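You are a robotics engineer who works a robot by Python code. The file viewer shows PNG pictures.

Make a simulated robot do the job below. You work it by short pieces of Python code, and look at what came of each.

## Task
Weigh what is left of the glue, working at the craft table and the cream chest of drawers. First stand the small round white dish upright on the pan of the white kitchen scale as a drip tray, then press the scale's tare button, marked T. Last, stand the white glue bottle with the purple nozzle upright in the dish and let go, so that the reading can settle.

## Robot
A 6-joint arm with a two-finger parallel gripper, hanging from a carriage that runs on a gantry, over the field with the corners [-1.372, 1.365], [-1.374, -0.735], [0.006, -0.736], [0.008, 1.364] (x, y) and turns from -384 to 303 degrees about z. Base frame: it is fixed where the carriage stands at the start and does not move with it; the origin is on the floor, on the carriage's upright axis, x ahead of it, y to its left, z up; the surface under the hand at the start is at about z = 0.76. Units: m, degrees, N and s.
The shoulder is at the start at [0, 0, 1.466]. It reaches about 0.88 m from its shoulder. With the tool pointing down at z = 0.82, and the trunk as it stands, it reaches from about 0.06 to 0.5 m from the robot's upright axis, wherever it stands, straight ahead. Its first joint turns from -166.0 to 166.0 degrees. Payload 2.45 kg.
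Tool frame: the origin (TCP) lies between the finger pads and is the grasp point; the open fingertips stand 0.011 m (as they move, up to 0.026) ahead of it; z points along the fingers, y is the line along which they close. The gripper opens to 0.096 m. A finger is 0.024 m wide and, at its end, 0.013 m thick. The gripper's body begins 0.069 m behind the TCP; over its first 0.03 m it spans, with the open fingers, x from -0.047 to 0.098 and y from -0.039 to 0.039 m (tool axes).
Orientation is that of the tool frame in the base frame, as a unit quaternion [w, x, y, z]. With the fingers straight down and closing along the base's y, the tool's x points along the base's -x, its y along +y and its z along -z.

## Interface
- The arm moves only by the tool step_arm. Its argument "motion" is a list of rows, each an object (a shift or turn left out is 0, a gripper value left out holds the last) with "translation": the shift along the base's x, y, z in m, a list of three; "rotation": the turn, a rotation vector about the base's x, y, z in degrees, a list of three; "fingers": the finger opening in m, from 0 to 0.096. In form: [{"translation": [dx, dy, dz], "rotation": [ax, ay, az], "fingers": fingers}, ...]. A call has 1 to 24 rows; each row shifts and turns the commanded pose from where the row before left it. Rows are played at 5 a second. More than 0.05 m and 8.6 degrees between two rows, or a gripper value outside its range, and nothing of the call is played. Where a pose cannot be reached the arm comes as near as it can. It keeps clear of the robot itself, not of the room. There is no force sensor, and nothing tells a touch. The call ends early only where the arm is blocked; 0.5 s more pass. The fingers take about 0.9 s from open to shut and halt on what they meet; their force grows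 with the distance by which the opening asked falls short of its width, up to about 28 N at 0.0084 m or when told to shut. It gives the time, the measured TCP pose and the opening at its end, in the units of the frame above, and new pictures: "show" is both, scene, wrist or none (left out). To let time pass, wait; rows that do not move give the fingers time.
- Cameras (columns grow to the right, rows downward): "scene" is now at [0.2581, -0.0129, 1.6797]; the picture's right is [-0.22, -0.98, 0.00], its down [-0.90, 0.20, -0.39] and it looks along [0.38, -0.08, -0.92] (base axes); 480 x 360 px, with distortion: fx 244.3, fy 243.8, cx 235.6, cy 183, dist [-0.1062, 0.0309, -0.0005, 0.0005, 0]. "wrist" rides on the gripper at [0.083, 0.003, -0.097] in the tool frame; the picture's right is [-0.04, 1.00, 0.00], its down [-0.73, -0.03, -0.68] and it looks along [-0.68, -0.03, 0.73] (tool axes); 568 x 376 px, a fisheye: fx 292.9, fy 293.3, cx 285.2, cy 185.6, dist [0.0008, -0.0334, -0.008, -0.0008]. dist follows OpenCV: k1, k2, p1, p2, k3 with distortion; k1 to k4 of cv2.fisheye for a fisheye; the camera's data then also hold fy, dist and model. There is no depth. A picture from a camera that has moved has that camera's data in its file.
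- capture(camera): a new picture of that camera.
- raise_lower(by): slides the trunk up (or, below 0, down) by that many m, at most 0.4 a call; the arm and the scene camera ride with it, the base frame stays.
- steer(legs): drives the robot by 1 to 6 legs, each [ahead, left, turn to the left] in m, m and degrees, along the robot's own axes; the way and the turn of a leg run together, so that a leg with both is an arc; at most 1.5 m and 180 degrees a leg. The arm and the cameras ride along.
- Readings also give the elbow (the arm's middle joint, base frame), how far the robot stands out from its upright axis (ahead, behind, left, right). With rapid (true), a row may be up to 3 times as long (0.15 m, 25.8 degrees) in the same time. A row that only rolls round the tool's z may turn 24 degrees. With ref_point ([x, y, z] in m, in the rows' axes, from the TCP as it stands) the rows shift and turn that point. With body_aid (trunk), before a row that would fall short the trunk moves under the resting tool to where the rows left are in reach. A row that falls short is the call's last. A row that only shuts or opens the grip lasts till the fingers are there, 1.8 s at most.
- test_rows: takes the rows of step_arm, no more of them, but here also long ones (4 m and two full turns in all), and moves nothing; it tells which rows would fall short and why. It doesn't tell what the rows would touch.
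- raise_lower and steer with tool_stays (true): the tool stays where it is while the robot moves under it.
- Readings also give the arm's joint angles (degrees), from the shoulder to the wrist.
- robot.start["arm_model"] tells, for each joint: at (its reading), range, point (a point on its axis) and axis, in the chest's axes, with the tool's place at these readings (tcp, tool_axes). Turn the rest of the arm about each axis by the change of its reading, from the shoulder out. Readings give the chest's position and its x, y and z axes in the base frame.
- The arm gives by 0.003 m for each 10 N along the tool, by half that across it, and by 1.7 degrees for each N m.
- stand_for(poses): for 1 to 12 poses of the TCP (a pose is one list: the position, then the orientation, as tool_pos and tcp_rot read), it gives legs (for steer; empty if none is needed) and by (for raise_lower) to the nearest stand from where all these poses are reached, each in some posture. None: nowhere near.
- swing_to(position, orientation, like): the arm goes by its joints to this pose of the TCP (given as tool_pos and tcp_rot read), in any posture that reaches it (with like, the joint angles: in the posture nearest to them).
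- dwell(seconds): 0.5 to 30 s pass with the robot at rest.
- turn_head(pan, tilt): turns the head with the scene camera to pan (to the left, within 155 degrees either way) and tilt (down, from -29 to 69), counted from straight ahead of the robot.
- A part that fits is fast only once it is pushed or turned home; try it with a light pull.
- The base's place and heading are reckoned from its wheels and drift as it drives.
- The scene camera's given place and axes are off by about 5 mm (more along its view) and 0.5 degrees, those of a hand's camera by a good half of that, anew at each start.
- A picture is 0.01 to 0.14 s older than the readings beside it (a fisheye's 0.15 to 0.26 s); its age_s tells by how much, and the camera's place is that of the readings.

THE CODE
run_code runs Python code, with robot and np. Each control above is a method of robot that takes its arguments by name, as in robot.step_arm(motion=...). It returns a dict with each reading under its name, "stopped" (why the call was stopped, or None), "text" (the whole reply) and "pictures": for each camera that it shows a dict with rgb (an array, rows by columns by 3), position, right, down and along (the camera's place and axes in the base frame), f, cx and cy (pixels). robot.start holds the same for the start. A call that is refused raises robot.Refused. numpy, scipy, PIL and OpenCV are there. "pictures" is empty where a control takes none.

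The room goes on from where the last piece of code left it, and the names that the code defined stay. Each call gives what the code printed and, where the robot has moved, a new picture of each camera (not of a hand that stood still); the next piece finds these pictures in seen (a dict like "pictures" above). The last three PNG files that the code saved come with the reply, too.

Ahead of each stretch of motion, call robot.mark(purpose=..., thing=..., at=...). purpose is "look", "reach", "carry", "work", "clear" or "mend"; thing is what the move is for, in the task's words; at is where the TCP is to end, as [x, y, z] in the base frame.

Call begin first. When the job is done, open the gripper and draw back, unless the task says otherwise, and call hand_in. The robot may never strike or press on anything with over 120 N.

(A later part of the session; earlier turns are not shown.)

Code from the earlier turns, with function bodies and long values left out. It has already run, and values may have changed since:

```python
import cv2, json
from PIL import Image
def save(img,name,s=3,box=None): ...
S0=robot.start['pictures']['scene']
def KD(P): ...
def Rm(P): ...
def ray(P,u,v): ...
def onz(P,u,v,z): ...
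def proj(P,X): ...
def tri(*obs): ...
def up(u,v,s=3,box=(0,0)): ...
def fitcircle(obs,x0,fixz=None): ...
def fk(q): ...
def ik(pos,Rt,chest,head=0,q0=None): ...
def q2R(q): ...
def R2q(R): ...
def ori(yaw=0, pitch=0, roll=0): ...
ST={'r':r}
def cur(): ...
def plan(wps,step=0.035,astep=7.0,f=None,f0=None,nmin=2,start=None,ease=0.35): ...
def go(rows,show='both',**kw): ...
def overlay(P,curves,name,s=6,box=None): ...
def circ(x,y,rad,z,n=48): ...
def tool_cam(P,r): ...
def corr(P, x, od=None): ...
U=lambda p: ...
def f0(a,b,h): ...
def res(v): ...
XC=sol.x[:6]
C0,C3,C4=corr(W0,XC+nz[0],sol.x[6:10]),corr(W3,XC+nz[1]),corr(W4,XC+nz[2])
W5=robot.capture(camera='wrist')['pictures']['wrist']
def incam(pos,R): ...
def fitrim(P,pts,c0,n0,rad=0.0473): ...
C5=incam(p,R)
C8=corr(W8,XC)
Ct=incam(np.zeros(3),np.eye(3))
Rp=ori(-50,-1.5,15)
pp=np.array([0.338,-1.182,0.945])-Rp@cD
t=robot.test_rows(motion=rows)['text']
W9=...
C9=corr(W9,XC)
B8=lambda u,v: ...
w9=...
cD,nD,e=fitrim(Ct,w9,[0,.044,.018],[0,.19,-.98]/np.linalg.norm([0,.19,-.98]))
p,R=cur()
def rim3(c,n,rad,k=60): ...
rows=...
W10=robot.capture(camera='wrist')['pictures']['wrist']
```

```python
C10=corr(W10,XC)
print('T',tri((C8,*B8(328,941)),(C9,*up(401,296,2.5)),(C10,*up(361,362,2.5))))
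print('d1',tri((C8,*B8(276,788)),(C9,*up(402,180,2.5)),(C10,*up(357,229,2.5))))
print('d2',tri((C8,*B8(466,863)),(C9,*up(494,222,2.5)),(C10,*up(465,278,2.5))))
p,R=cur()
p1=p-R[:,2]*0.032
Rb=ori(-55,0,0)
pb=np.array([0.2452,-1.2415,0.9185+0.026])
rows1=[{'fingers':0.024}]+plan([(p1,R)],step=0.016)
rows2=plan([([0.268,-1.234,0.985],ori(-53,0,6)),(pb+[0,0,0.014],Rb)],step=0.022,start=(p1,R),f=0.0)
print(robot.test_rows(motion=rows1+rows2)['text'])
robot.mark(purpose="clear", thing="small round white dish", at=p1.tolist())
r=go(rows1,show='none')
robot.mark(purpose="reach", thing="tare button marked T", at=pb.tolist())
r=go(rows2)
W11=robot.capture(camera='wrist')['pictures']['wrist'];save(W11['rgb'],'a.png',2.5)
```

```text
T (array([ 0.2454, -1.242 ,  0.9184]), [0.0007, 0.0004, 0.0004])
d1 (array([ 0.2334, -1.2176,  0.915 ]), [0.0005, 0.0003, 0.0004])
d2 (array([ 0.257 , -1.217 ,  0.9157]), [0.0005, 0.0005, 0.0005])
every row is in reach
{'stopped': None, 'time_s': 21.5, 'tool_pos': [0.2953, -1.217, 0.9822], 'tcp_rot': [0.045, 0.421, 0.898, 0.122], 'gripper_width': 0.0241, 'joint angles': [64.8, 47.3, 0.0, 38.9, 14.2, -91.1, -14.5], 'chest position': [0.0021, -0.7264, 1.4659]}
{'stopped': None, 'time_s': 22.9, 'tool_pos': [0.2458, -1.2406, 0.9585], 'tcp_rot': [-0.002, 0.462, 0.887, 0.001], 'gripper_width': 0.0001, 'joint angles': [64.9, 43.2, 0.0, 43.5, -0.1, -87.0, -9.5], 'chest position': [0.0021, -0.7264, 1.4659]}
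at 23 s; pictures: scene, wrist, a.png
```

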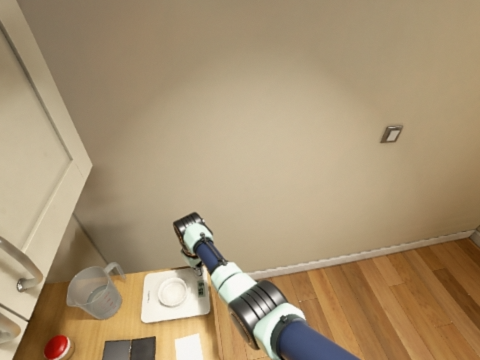

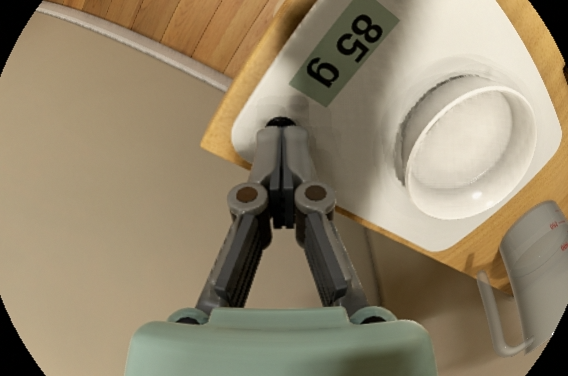

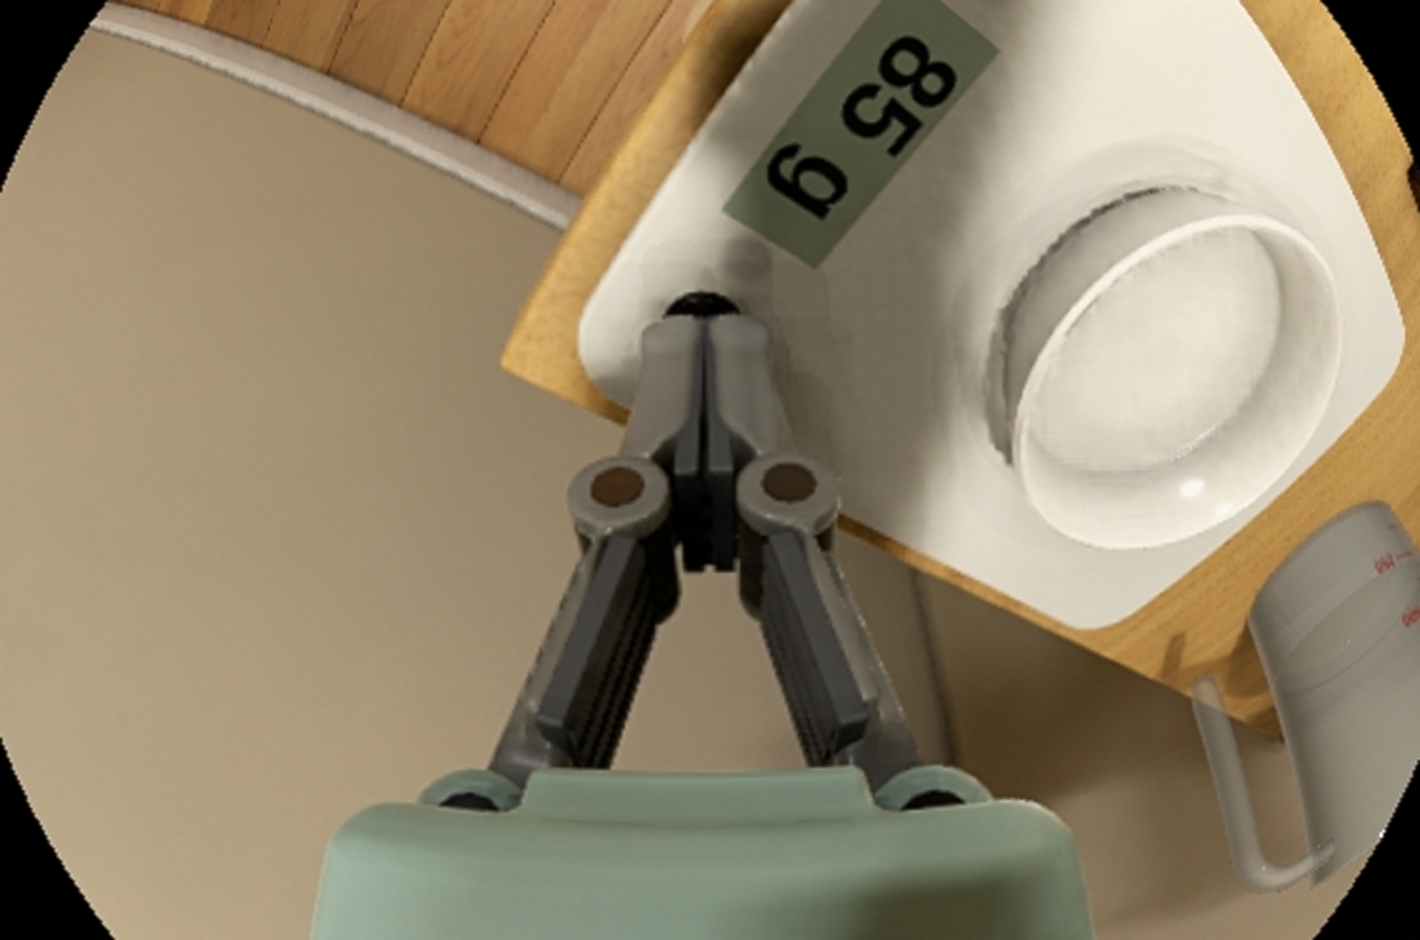

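```python
p,R=cur()
C11=incam(p,R)
for nme,X,q in [('d1',[0.2334,-1.2176,0.915],(723,210)),('d2',[0.257,-1.217,0.9157],(816,269)),('d3',[0.2568,-1.1577,0.9157],(1000,50)),('corner',[0.2116,-1.2898,0.896],(501,364))]:
    print(nme,proj(C11,X)[0],up(*q,2.5))
print(tri((C8,*B8(276,788)),(C11,*up(723,210,2.5))),tri((C8,*B8(466,863)),(C11,*up(816,269,2.5))),tri((C8,*B8(609,596)),(C11,*up(1000,50,2.5))))
print(tri((C10,*up(357,229,2.5)),(C11,*up(723,210,2.5))),tri((C10,*up(465,278,2.5)),(C11,*up(816,269,2.5))),tri((C10,*up(639,13,2.5)),(C11,*up(1000,50,2.5))))
C11['rgb']=W11['rgb']
overlay(C11,[circ(0.2454,-1.242,.008,.9184,24),np.array([p+R@[x,y,.026] for x in (-.012,.012) for y in (-.013,0,.013)])],'a.png',12,(240,95,330,185))
w11=[up(*q,2.5) for q in [(1013,455),(1030,510),(1075,541),(1130,548),(1200,533),(1270,483),(1320,410),(1341,330),(1330,265),(1290,224),(1230,214),(1160,232),(1090,283),(1035,365)]]
print(fitrim(C11,w11,[.338,-1.182,.942],[0,0,1.]))
```

```text
d1 [287.7168  82.4174] (288.9, 83.7)
d2 [326.1208 105.2505] (326.1, 107.3)
d3 [398.4605  18.746 ] (399.7, 19.7)
corner [200.005 142.831] (200.1, 145.3)
(array([ 0.2336, -1.2178,  0.9151]), [0.0007, 0.0007]) (array([ 0.2572, -1.218 ,  0.9152]), [0.0006, 0.0006]) (array([ 0.257 , -1.1577,  0.9159]), [0.0005, 0.0005])
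(array([ 0.2337, -1.217 ,  0.9174]), [0.0001, 0.0001]) (array([ 0.2572, -1.2174,  0.9167]), [0.0003, 0.0003]) (array([ 0.2567, -1.1581,  0.9181]), [0.0002, 0.0002])
(array([ 0.3372, -1.1808,  0.9433]), array([-0.0005,  0.0208,  0.9998]), np.float64(0.00093531930970224))
at 23 s; pictures: a.png
```

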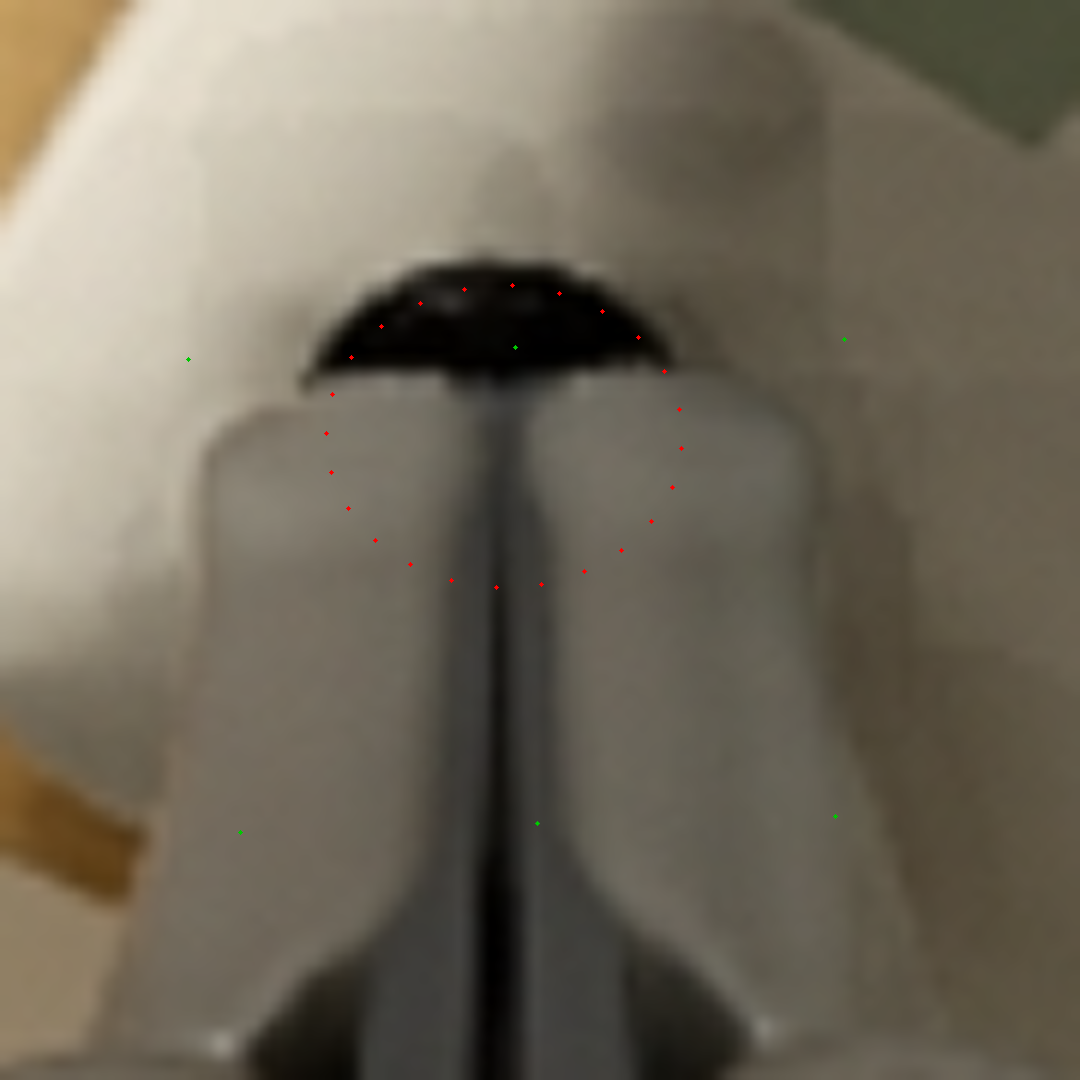

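```python
robot.mark(purpose="work", thing="tare button marked T", at=[0.2455,-1.2413,0.9413])
rows=[{'translation':[0,-0.0005,-0.009]},{'translation':[0,0,-0.005]},{'translation':[0,0,-0.0032]},{},{},{'translation':[0,0,0.008]},{'translation':[0,0,0.016]}]
r=go(rows)
W12=robot.capture(camera='wrist')['pictures']['wrist'];save(W12['rgb'],'a.png',2.5)
```

```text
{'stopped': None, 'time_s': 24.7, 'tool_pos': [0.2448, -1.2405, 0.9653], 'tcp_rot': [-0.001, 0.462, 0.887, 0.0], 'gripper_width': 0.0001, 'joint angles': [65.1, 42.5, 0.0, 46.4, -0.1, -89.1, -9.6], 'chest position': [0.0021, -0.7265, 1.4659]}
at 25 s; pictures: scene, wrist, a.png
```

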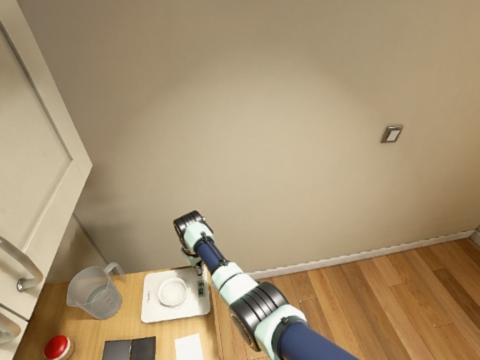

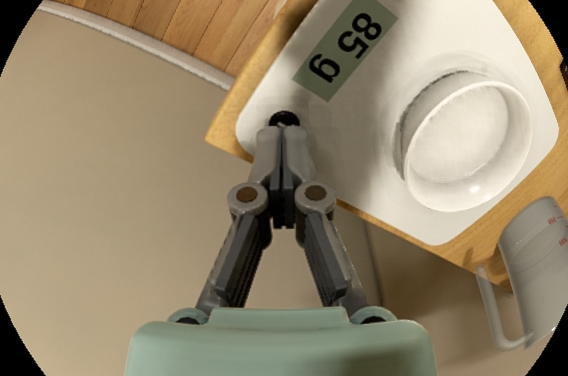

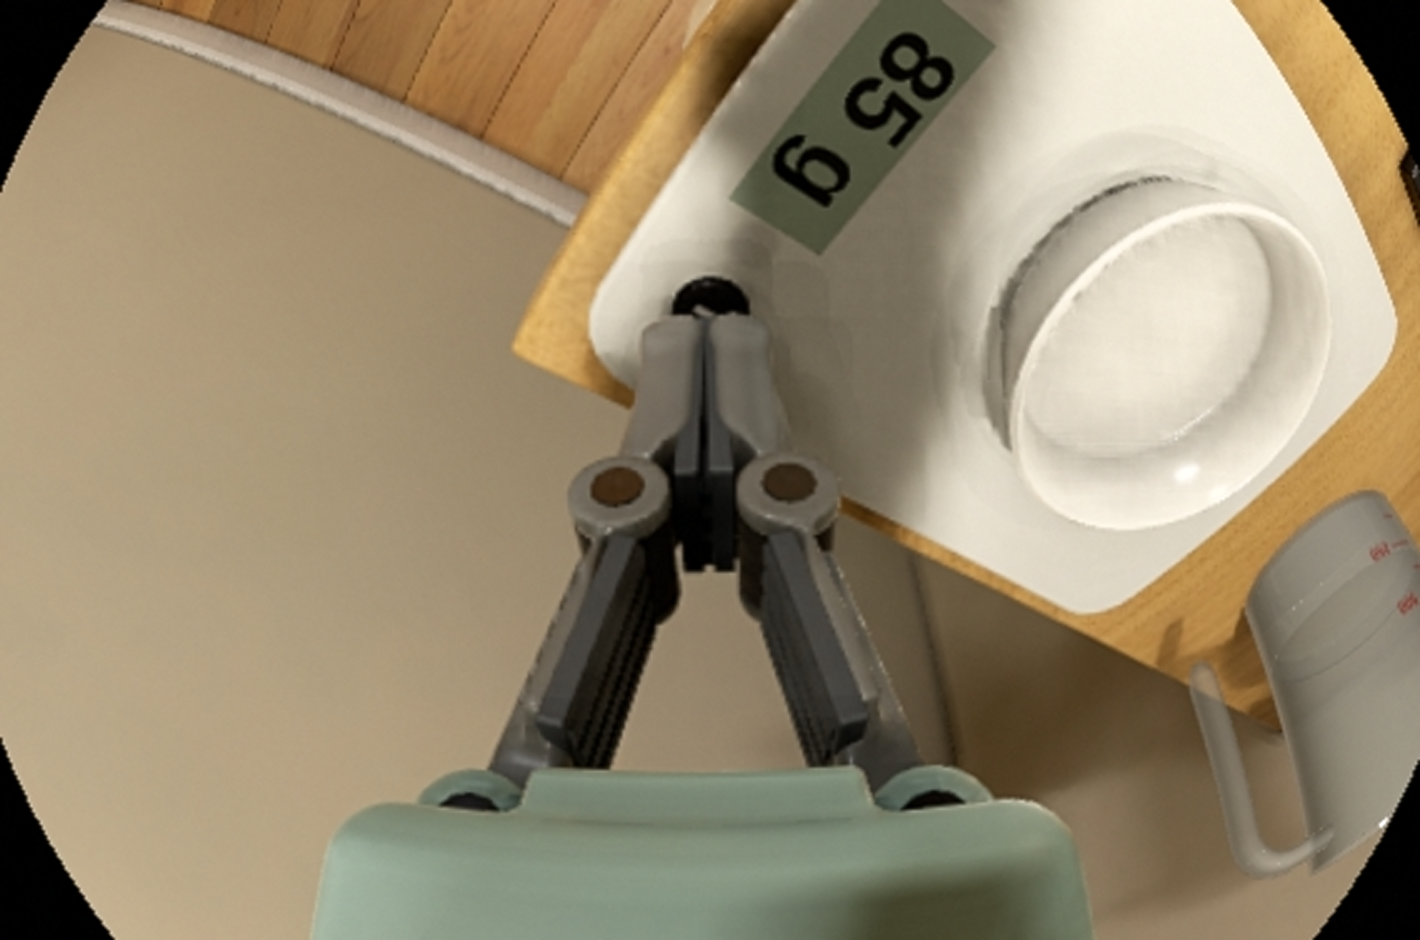

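```python
r=robot.dwell(seconds=1.0);ST['r']=r
W13=robot.capture(camera='wrist')['pictures']['wrist'];save(W13['rgb'],'a.png',4,(200,0,420,200))
```

```text
at 26 s; pictures: scene, wrist, a.png
```

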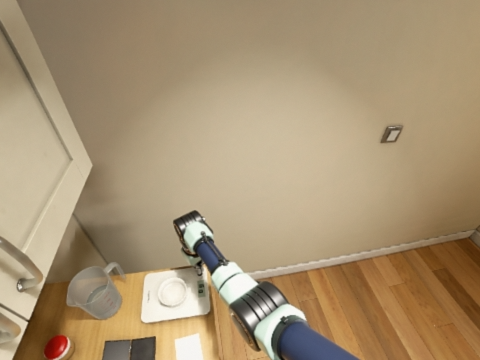

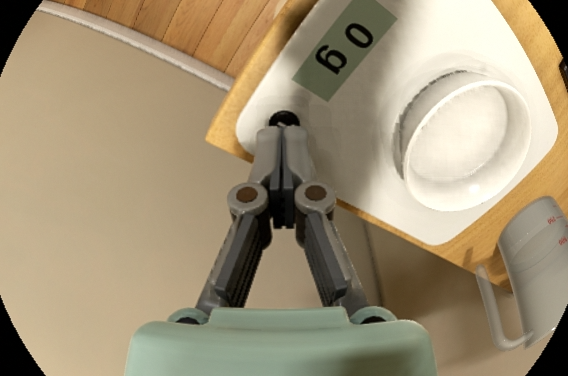

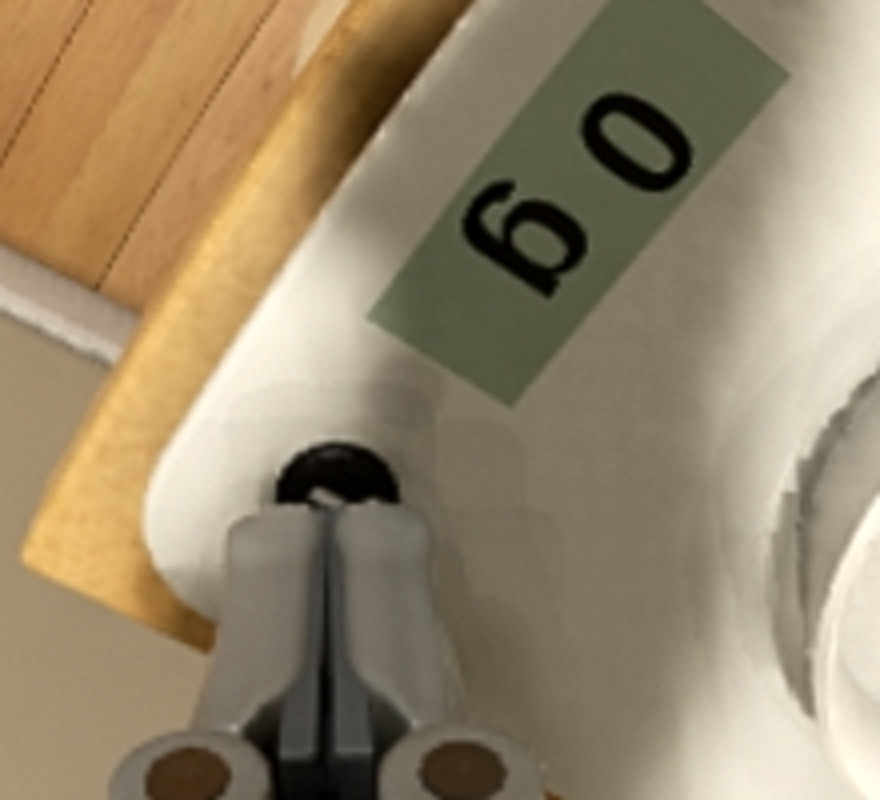

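```python
def rect(P,target,half=0.13,n=700):
    o=np.array(P['position']);d=np.array(target)-o;L=np.linalg.norm(d);d/=L
    rgt=np.cross(d,[0,0,1.]);rgt/=np.linalg.norm(rgt);dn=np.cross(d,rgt)
    g=np.linspace(-half,half,n);X=np.array(target)+g[None,:,None]*rgt+g[:,None,None]*dn
    uv=proj(P,X.reshape(-1,3)).reshape(n,n,2).astype(np.float32)
    im=cv2.remap(P['rgb'],uv[...,0],uv[...,1],cv2.INTER_CUBIC)
    Q={'position':o,'right':rgt,'down':dn,'along':d,'f':L*(n-1)/(2*half),'fy':L*(n-1)/(2*half),'cx':(n-1)/2,'cy':(n-1)/2,'dist':np.zeros(5),'model':'radial','rgb':im}
    return Q
tg=[0.666,-0.082,0.84]
C5['rgb']=W5['rgb']
Qs=[rect(P,tg) for P in (C0,C3,C4,C5,S0)]
Image.fromarray(np.vstack([np.hstack([Qs[2]['rgb'],Qs[3]['rgb']]),np.hstack([Qs[1]['rgb'],Qs[4]['rgb']])])).save('a.png')
for Q in Qs: print(Q['along'],np.degrees(np.arctan2(Q['along'][1],Q['along'][0])))
```

```text
[ 0.6894 -0.4823 -0.5405] -34.97879037448184
[ 0.6706  0.5236 -0.5255] 37.98324445687081
[ 0.7588  0.6118 -0.2235] 38.87920781149996
[ 0.7713  0.6274 -0.1071] 39.12823154636701
[ 0.4358 -0.0738 -0.897 ] -9.614867733831328
at 26 s; pictures: a.png
```

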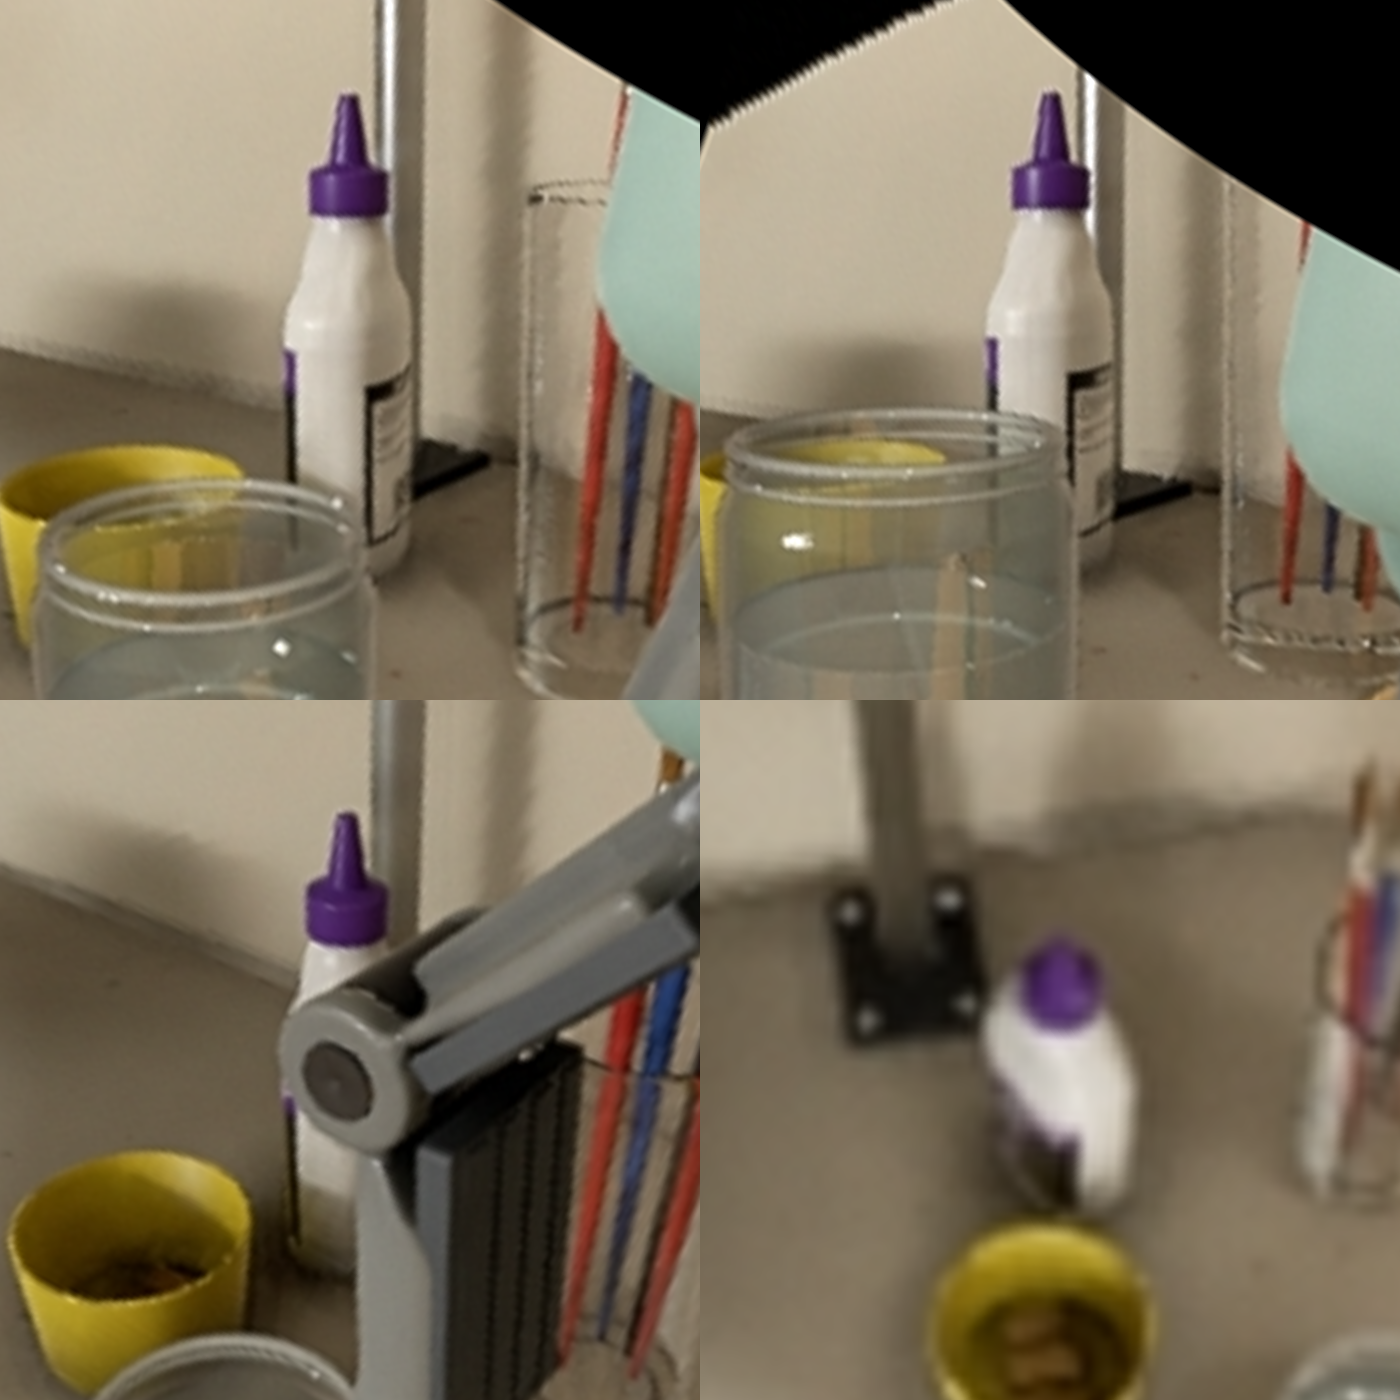

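```python
print('cup',fitcircle([(C3,[up(*q,2.5) for q in [(1253,385),(1235,352),(1205,347),(1165,372),(1142,420),(1150,450),(1180,460),(1225,438)]]),(C0,[up(*q,2.5) for q in [(296,405),(310,372),(345,362),(315,450),(340,468)]]),(S0,[up(*q,8,(190,130)) for q in [(243,540),(330,450),(415,540),(330,633)]])],[.58,-.06,.04,.82]))
print('glass',fitcircle([(C3,[up(*q,2.5) for q in [(1003,320),(1025,262),(1075,238),(1130,250),(1164,305),(1140,365),(1080,392),(1030,372)]]),(C4,[up(*q,2.5) for q in [(1120,620),(1150,645),(1230,603),(1276,530),(1250,497),(1170,545)]])],[.5,-.17,.04,.84]))
print('brush tips',tri((C0,*up(102,755,2.5)),(S0,*up(825,424))),tri((C0,*up(175,790,2.5)),(S0,*up(781,420))))
B=np.array([0.666,-0.082])
Rg=ori(27,39,0)
pg=np.r_[B,0.838]-Rg[:,2]*0.013;print(pg)
for yb in (-0.12,-0.17,-0.22):
  for h in (1.40,1.37,1.34):
    print(yb,h,ik(pg,Rg,np.array([0.002,yb,h])))
h=1.365
print('lift',ik(pg+[0,0,.12],Rg,np.array([0.002,-.17,h])))
print('travel',ik(np.array([.29,-.17-.30,1.06]),ori(-50,39),np.array([0.002,-.17,h])))
print('place',ik(np.array([.333,-1.175,1.01]),ori(-53,39),np.array([0.002,-.727,h])))
print('back',ik(np.array([.32,-.80,1.08]),ori(0,30),np.array([0.002,-.727,1.466])))
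```

```text
cup (array([ 0.5708, -0.0598,  0.0405,  0.8082]), np.float64(0.010085685707159016))
glass (array([ 0.5005, -0.1725,  0.0404,  0.8396]), np.float64(0.004963161536305619))
brush tips (array([ 0.6611, -0.2362,  0.9915]), [0.0011, 0.0011]) (array([ 0.6827, -0.1882,  0.988 ]), [0.0034, 0.0034])
[ 0.6587 -0.0857  0.8481]
-0.12 1.4 (array([  3.1,  40.7,   0. ,  29.9,  29.8, -39.5, -48.1]), 0.0, array([[ 0.26 , -0.134,  1.156],
       [ 0.534, -0.149,  1.02 ]]))
-0.12 1.37 (array([  3.1,  36.4,   0. ,  44. ,  25.1, -48.2, -41.6]), 0.0, array([[ 0.241, -0.133,  1.107],
       [ 0.534, -0.149,  1.02 ]]))
-0.12 1.34 (array([  3.1,  34.6,   0. ,  53. ,  22.7, -54.8, -37.8]), 0.0, array([[ 0.233, -0.133,  1.069],
       [ 0.534, -0.149,  1.02 ]]))
-0.17 1.4 (array([ -2.3,  40.6,   0. ,  30.2,  25.8, -37.3, -40.7]), 0.0, array([[ 0.26 , -0.16 ,  1.155],
       [ 0.534, -0.149,  1.02 ]]))
-0.17 1.37 (array([ -2.3,  36.3,   0. ,  44.2,  21.4, -46.2, -34.9]), 0.0, array([[ 0.241, -0.161,  1.106],
       [ 0.534, -0.149,  1.02 ]]))
-0.17 1.34 (array([ -2.3,  34.5,   0. ,  53.2,  19.3, -53. , -31.6]), 0.0, array([[ 0.232, -0.161,  1.069],
       [ 0.534, -0.149,  1.02 ]]))
-0.22 1.4 (array([ -7.6,  42.9,   0. ,  25.6,  22.5, -33.2, -34.4]), 0.0, array([[ 0.267, -0.185,  1.166],
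       [ 0.534, -0.149,  1.02 ]]))
-0.22 1.37 (array([ -7.6,  37.7,   0. ,  41.8,  17.7, -43.4, -28.4]), 0.0, array([[ 0.245, -0.188,  1.112],
       [ 0.534, -0.149,  1.02 ]]))
-0.22 1.34 (array([ -7.6,  35.6,   0. ,  51.3,  15.7, -50.6, -25.4]), 0.0, array([[ 0.236, -0.189,  1.073],
       [ 0.534, -0.149,  1.02 ]]))
lift (array([ -2.3,  34.4,   0. ,  71.1,  16.3, -70. , -25.4]), 0.0, array([[ 0.232, -0.161,  1.094],
       [ 0.534, -0.149,  1.14 ]]))
travel (array([  44.2,    4.1,    0. ,  138.1,   -3.7, -103.3,    3.6]), 0.0, array([[ 0.046, -0.213,  1.015],
       [ 0.2  , -0.363,  1.232]]))
place (array([ 53.7,  18.4,   0. , 106. ,   0.5, -85.4,  -0.6]), 0.0, array([[ 0.088, -0.845,  1.041],
       [ 0.249, -1.064,  1.182]]))
back (array([ 19.4, -12.6,   0. , 140.8,   9.7, -99.5, -15.4]), 0.0, array([[-0.037, -0.713,  1.113],
       [ 0.209, -0.8  ,  1.272]]))
at 26 s; pictures: none, as the robot has not moved
```

```python
p,R=cur()
rows=plan([([0.25,-1.20,1.01],ori(-52,8)),([0.29,-1.0,1.06],ori(-28,25)),([0.345,-0.86,1.07],ori(0,35))],step=0.04,f=0.075)
t=robot.test_rows(motion=rows)['text'];print(len(rows),t)
print(ik(np.array([0.345,-0.86,1.07]),ori(0,35),np.array([0.002,-.727,1.466])))
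if 'every row is in reach' in t:
    robot.mark(purpose="reach", thing="white glue bottle with the purple nozzle", at=pg.tolist())
    r=go(rows)
    r=robot.turn_head(pan=-40,tilt=62);ST['r']=r
    S14=r['pictures']['scene'];save(S14['rgb'],'a.png',3)
```

```text
12 every row is in reach
(array([ 31.6,  -8.8,   0. , 133.1,  17.5, -93.3, -25.7]), 0.0, array([[-0.014, -0.717,  1.111],
       [ 0.218, -0.86 ,  1.252]]))
{'stopped': None, 'time_s': 28.5, 'tool_pos': [0.3444, -0.859, 1.0704], 'tcp_rot': [0.302, 0.002, 0.953, 0.0], 'gripper_width': 0.0751, 'joint angles': [31.7, -9.0, 0.0, 133.2, 17.3, -93.0, -25.3], 'chest position': [0.002, -0.7265, 1.4659]}
at 30 s; pictures: scene, wrist, a.png
```

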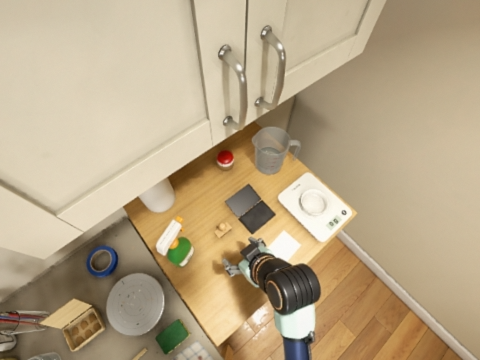

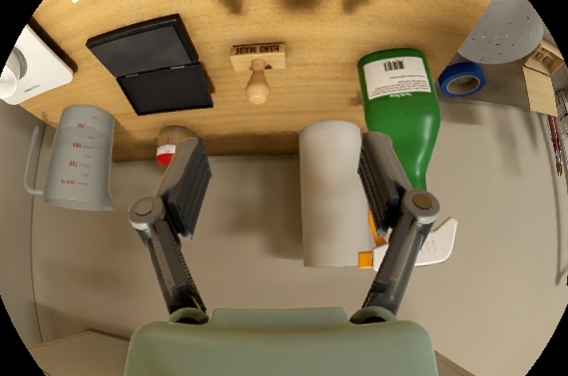

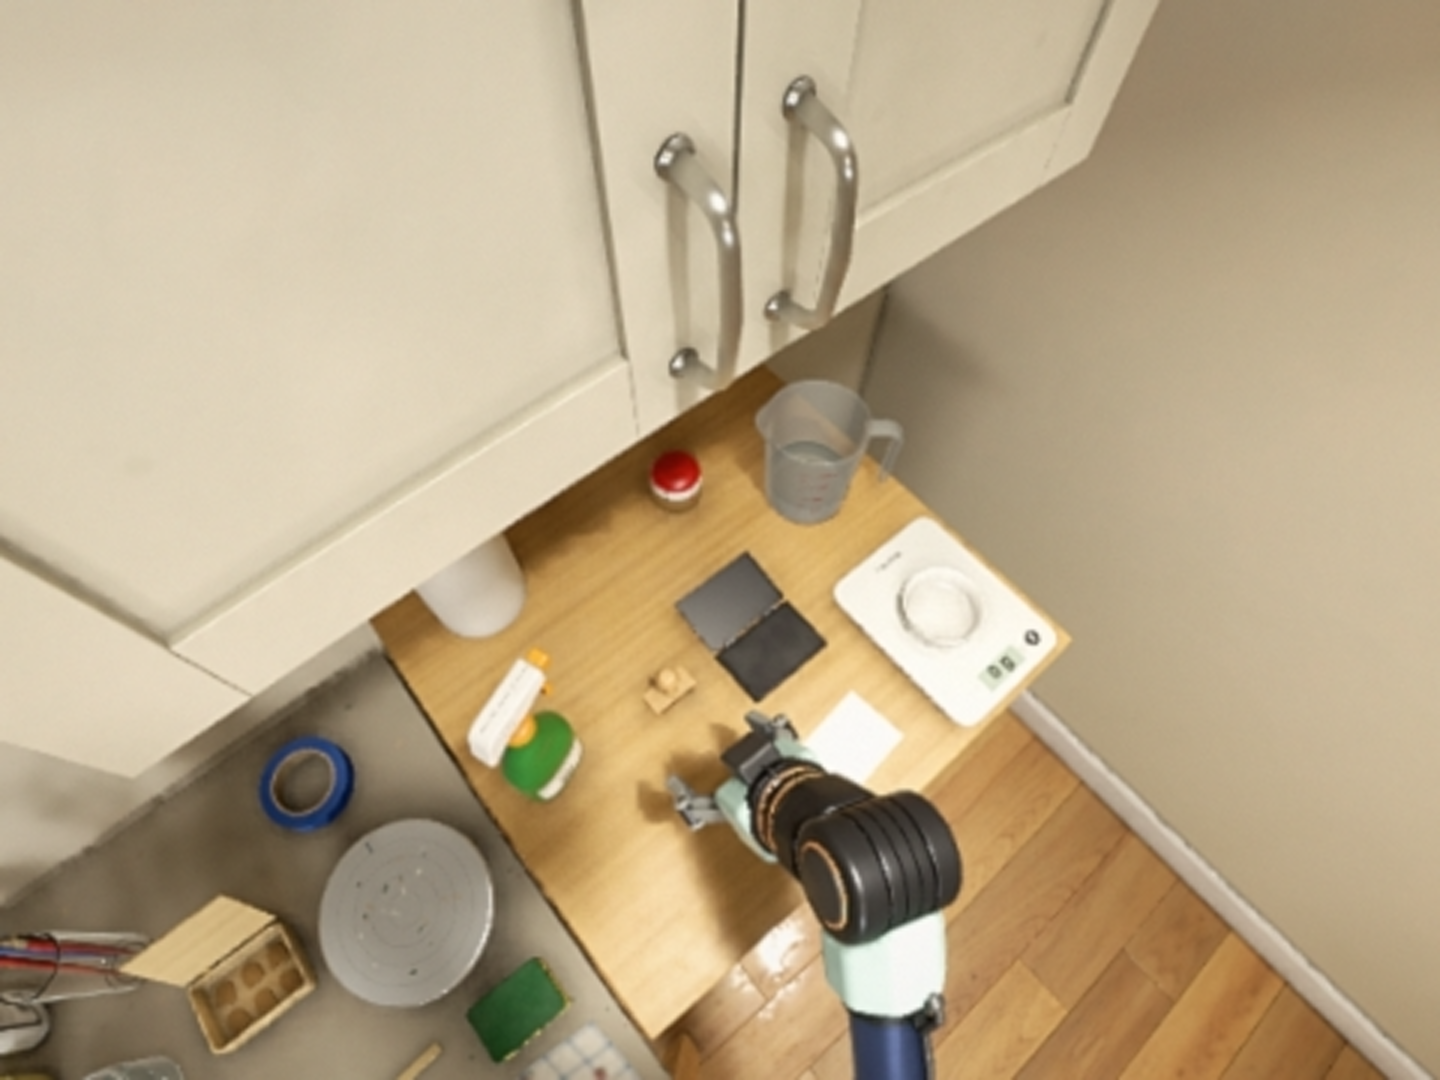

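```python
r=robot.steer(legs=[[0,0.54,0]]);ST['r']=r
print(r['text'])
S15=r['pictures']['scene']
if r['stopped'] is None:
    r=robot.raise_lower(by=-0.08);ST['r']=r;print(r['text'])
S16=robot.capture(camera='scene')['pictures']['scene'];W16=robot.capture(camera='wrist')['pictures']['wrist']
save(S16['rgb'],'a.png',3);save(W16['rgb'],'b.png',2.5)
```

```text
time_s: 33.2
tool_pos: [0.3411, -0.3148, 1.0692]
tcp_rot: [0.303, 0.0, 0.953, 0.001]
gripper_width: 0.0751
joint angles: [31.9, -9.1, 0.0, 133.1, 17.5, -92.9, -25.4]
elbow: [-0.0191, -0.1731, 1.1117]
trunk travel left (down, up): [-0.5, 0.102]
robot x, y, heading: [-0.0053, -0.1837, 0.7]
stands out: [0.363, 0.098, 0.095, 0.193]
chest position: [-0.0025, -0.1836, 1.4658]
chest axes: [[0.9999, 0.0116, 0.0], [-0.0116, 0.9999, 0.0002], [0.0, -0.0002, 1.0]]
head pan, tilt: [-39.9, 62.1]
time_s: 34.7
tool_pos: [0.3409, -0.3148, 0.9903]
tcp_rot: [0.303, -0.001, 0.953, 0.002]
gripper_width: 0.0751
joint angles: [31.9, -9.0, 0.0, 133.1, 17.6, -93.0, -25.4]
elbow: [-0.0186, -0.1748, 1.0329]
trunk travel left (down, up): [-0.42, 0.182]
robot x, y, heading: [-0.0053, -0.1841, 0.7]
stands out: [0.363, 0.098, 0.095, 0.193]
chest position: [-0.0024, -0.1859, 1.386]
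chest axes: [[0.9999, 0.0116, 0.0], [-0.0116, 0.9999, 0.0], [0.0, 0.0, 1.0]]
head pan, tilt: [-39.9, 62.0]
at 35 s; pictures: scene, wrist, a.png, b.png
```

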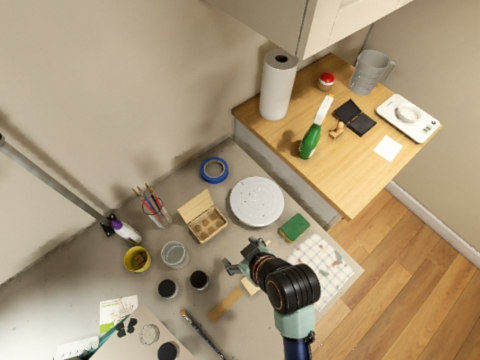

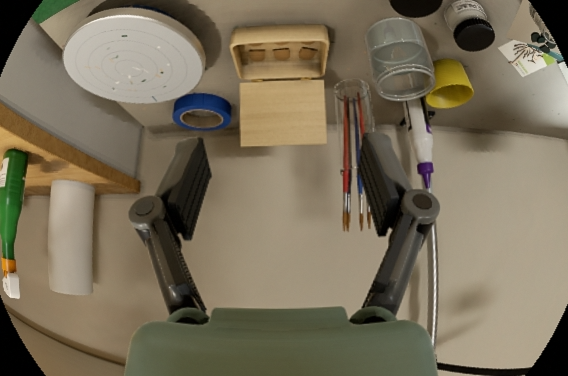

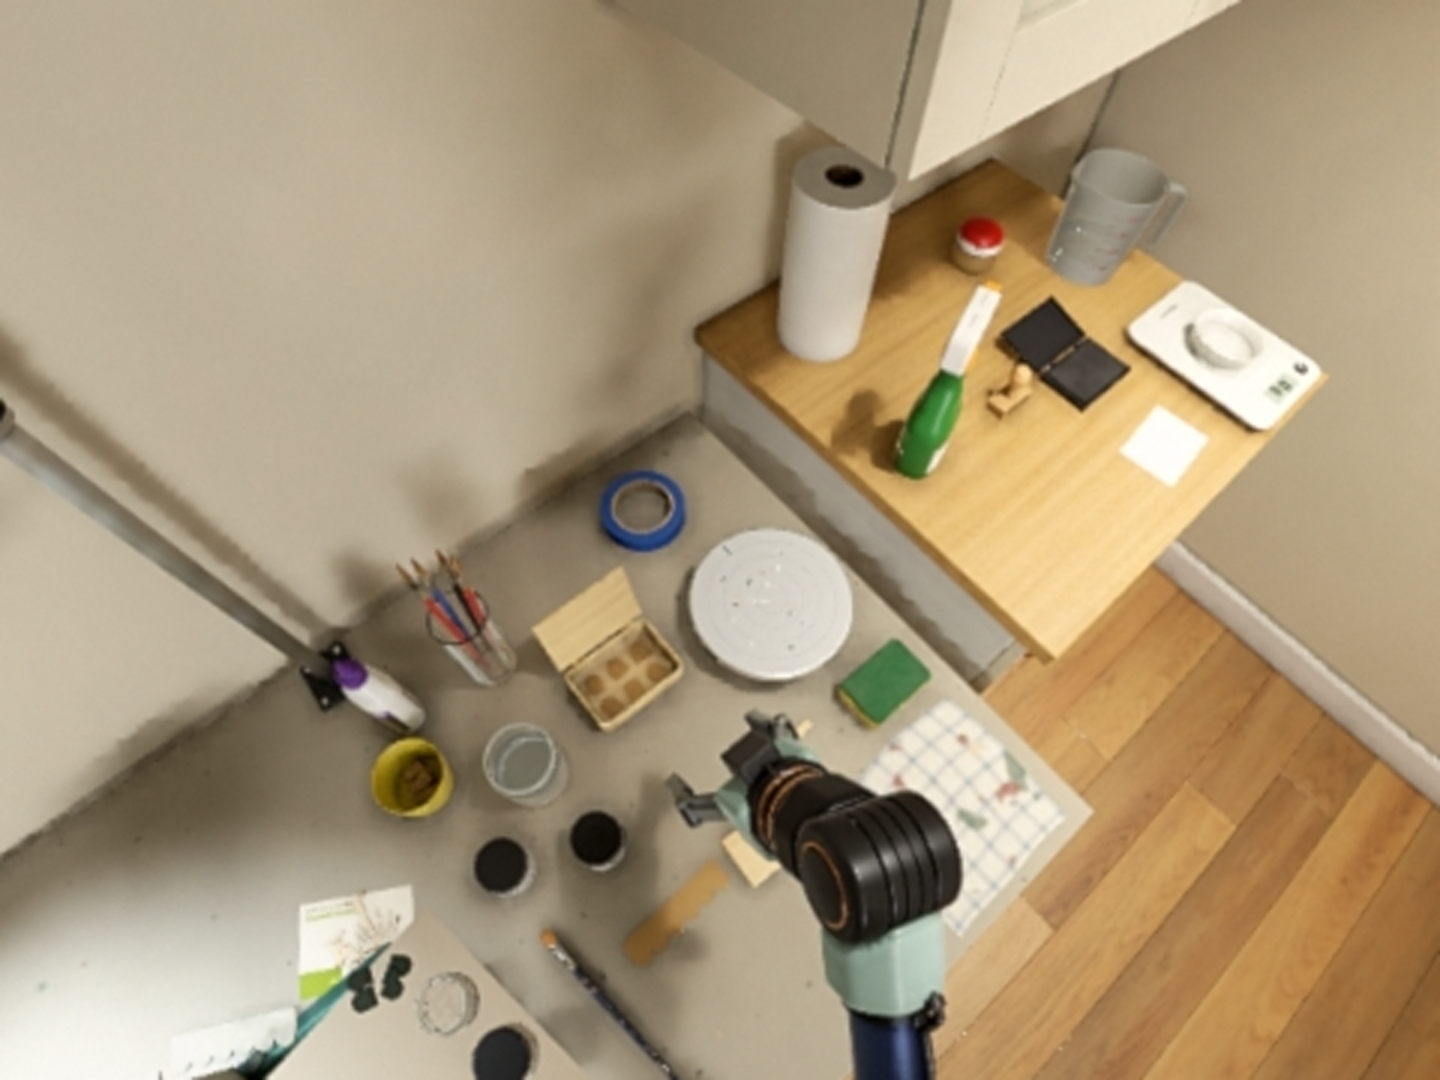

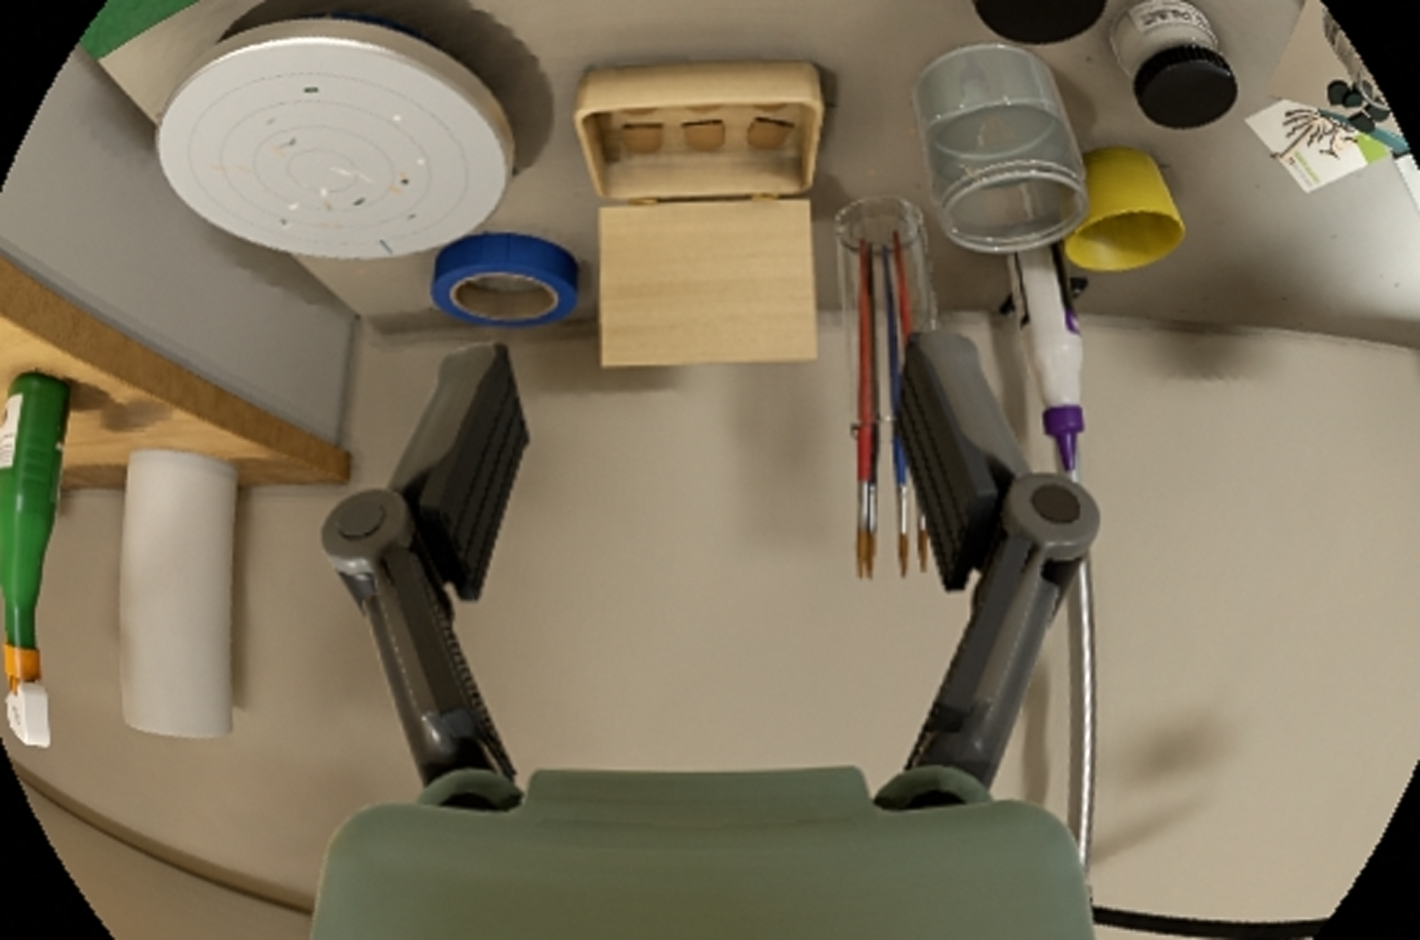

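```python
C16=corr(W16,XC)
print('nozzle',tri((C16,*up(1068,470,2.5)),(C0,*up(321,716,2.5))),tri((C16,*up(1068,470,2.5)),(S16,*up(333,661))))
for X,q in [([0.6012,-0.2593,0.8731],(817,359)),([0.6008,-0.381,0.8745],(602,366)),([0.542,0.12,0.758],(1307,193)),([0.6669,-0.0808,0.931],(1068,470))]:
    print(proj(C16,X)[0],up(*q,2.5))
ppre=pg-Rg[:,2]*0.10
rows=plan([([0.50,-0.175,0.985],ori(20,38)),(ppre,Rg)],step=0.038)
t=robot.test_rows(motion=rows)['text'];print(len(rows),t)
if 'every row is in reach' in t:
    r=go(rows)
    W17=robot.capture(camera='wrist')['pictures']['wrist'];save(W17['rgb'],'a.png',2.5)
    S17=r['pictures']['scene'];save(S17['rgb'],'b.png',6,(70,160,270,320))
```

```text
nozzle (array([ 0.6689, -0.0823,  0.9315]), [0.0017, 0.0017]) (array([ 0.6623, -0.0854,  0.9342]), [0.0008, 0.0008])
[327.6751 139.8641] (326.5, 143.3)
[241.1809 143.5999] (240.5, 146.1)
[523.1652  75.4819] (522.5, 76.9)
[428.3555 186.1632] (426.9, 187.7)
10 every row is in reach
{'stopped': None, 'time_s': 37.2, 'tool_pos': [0.603, -0.1165, 0.9263], 'tcp_rot': [0.323, -0.218, 0.918, 0.077], 'gripper_width': 0.0751, 'joint angles': [-0.1, 23.6, 0.0, 77.2, 17.6, -66.1, -28.1], 'chest position': [-0.0025, -0.1859, 1.386]}
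at 37 s; pictures: scene, wrist, a.png, b.png
```

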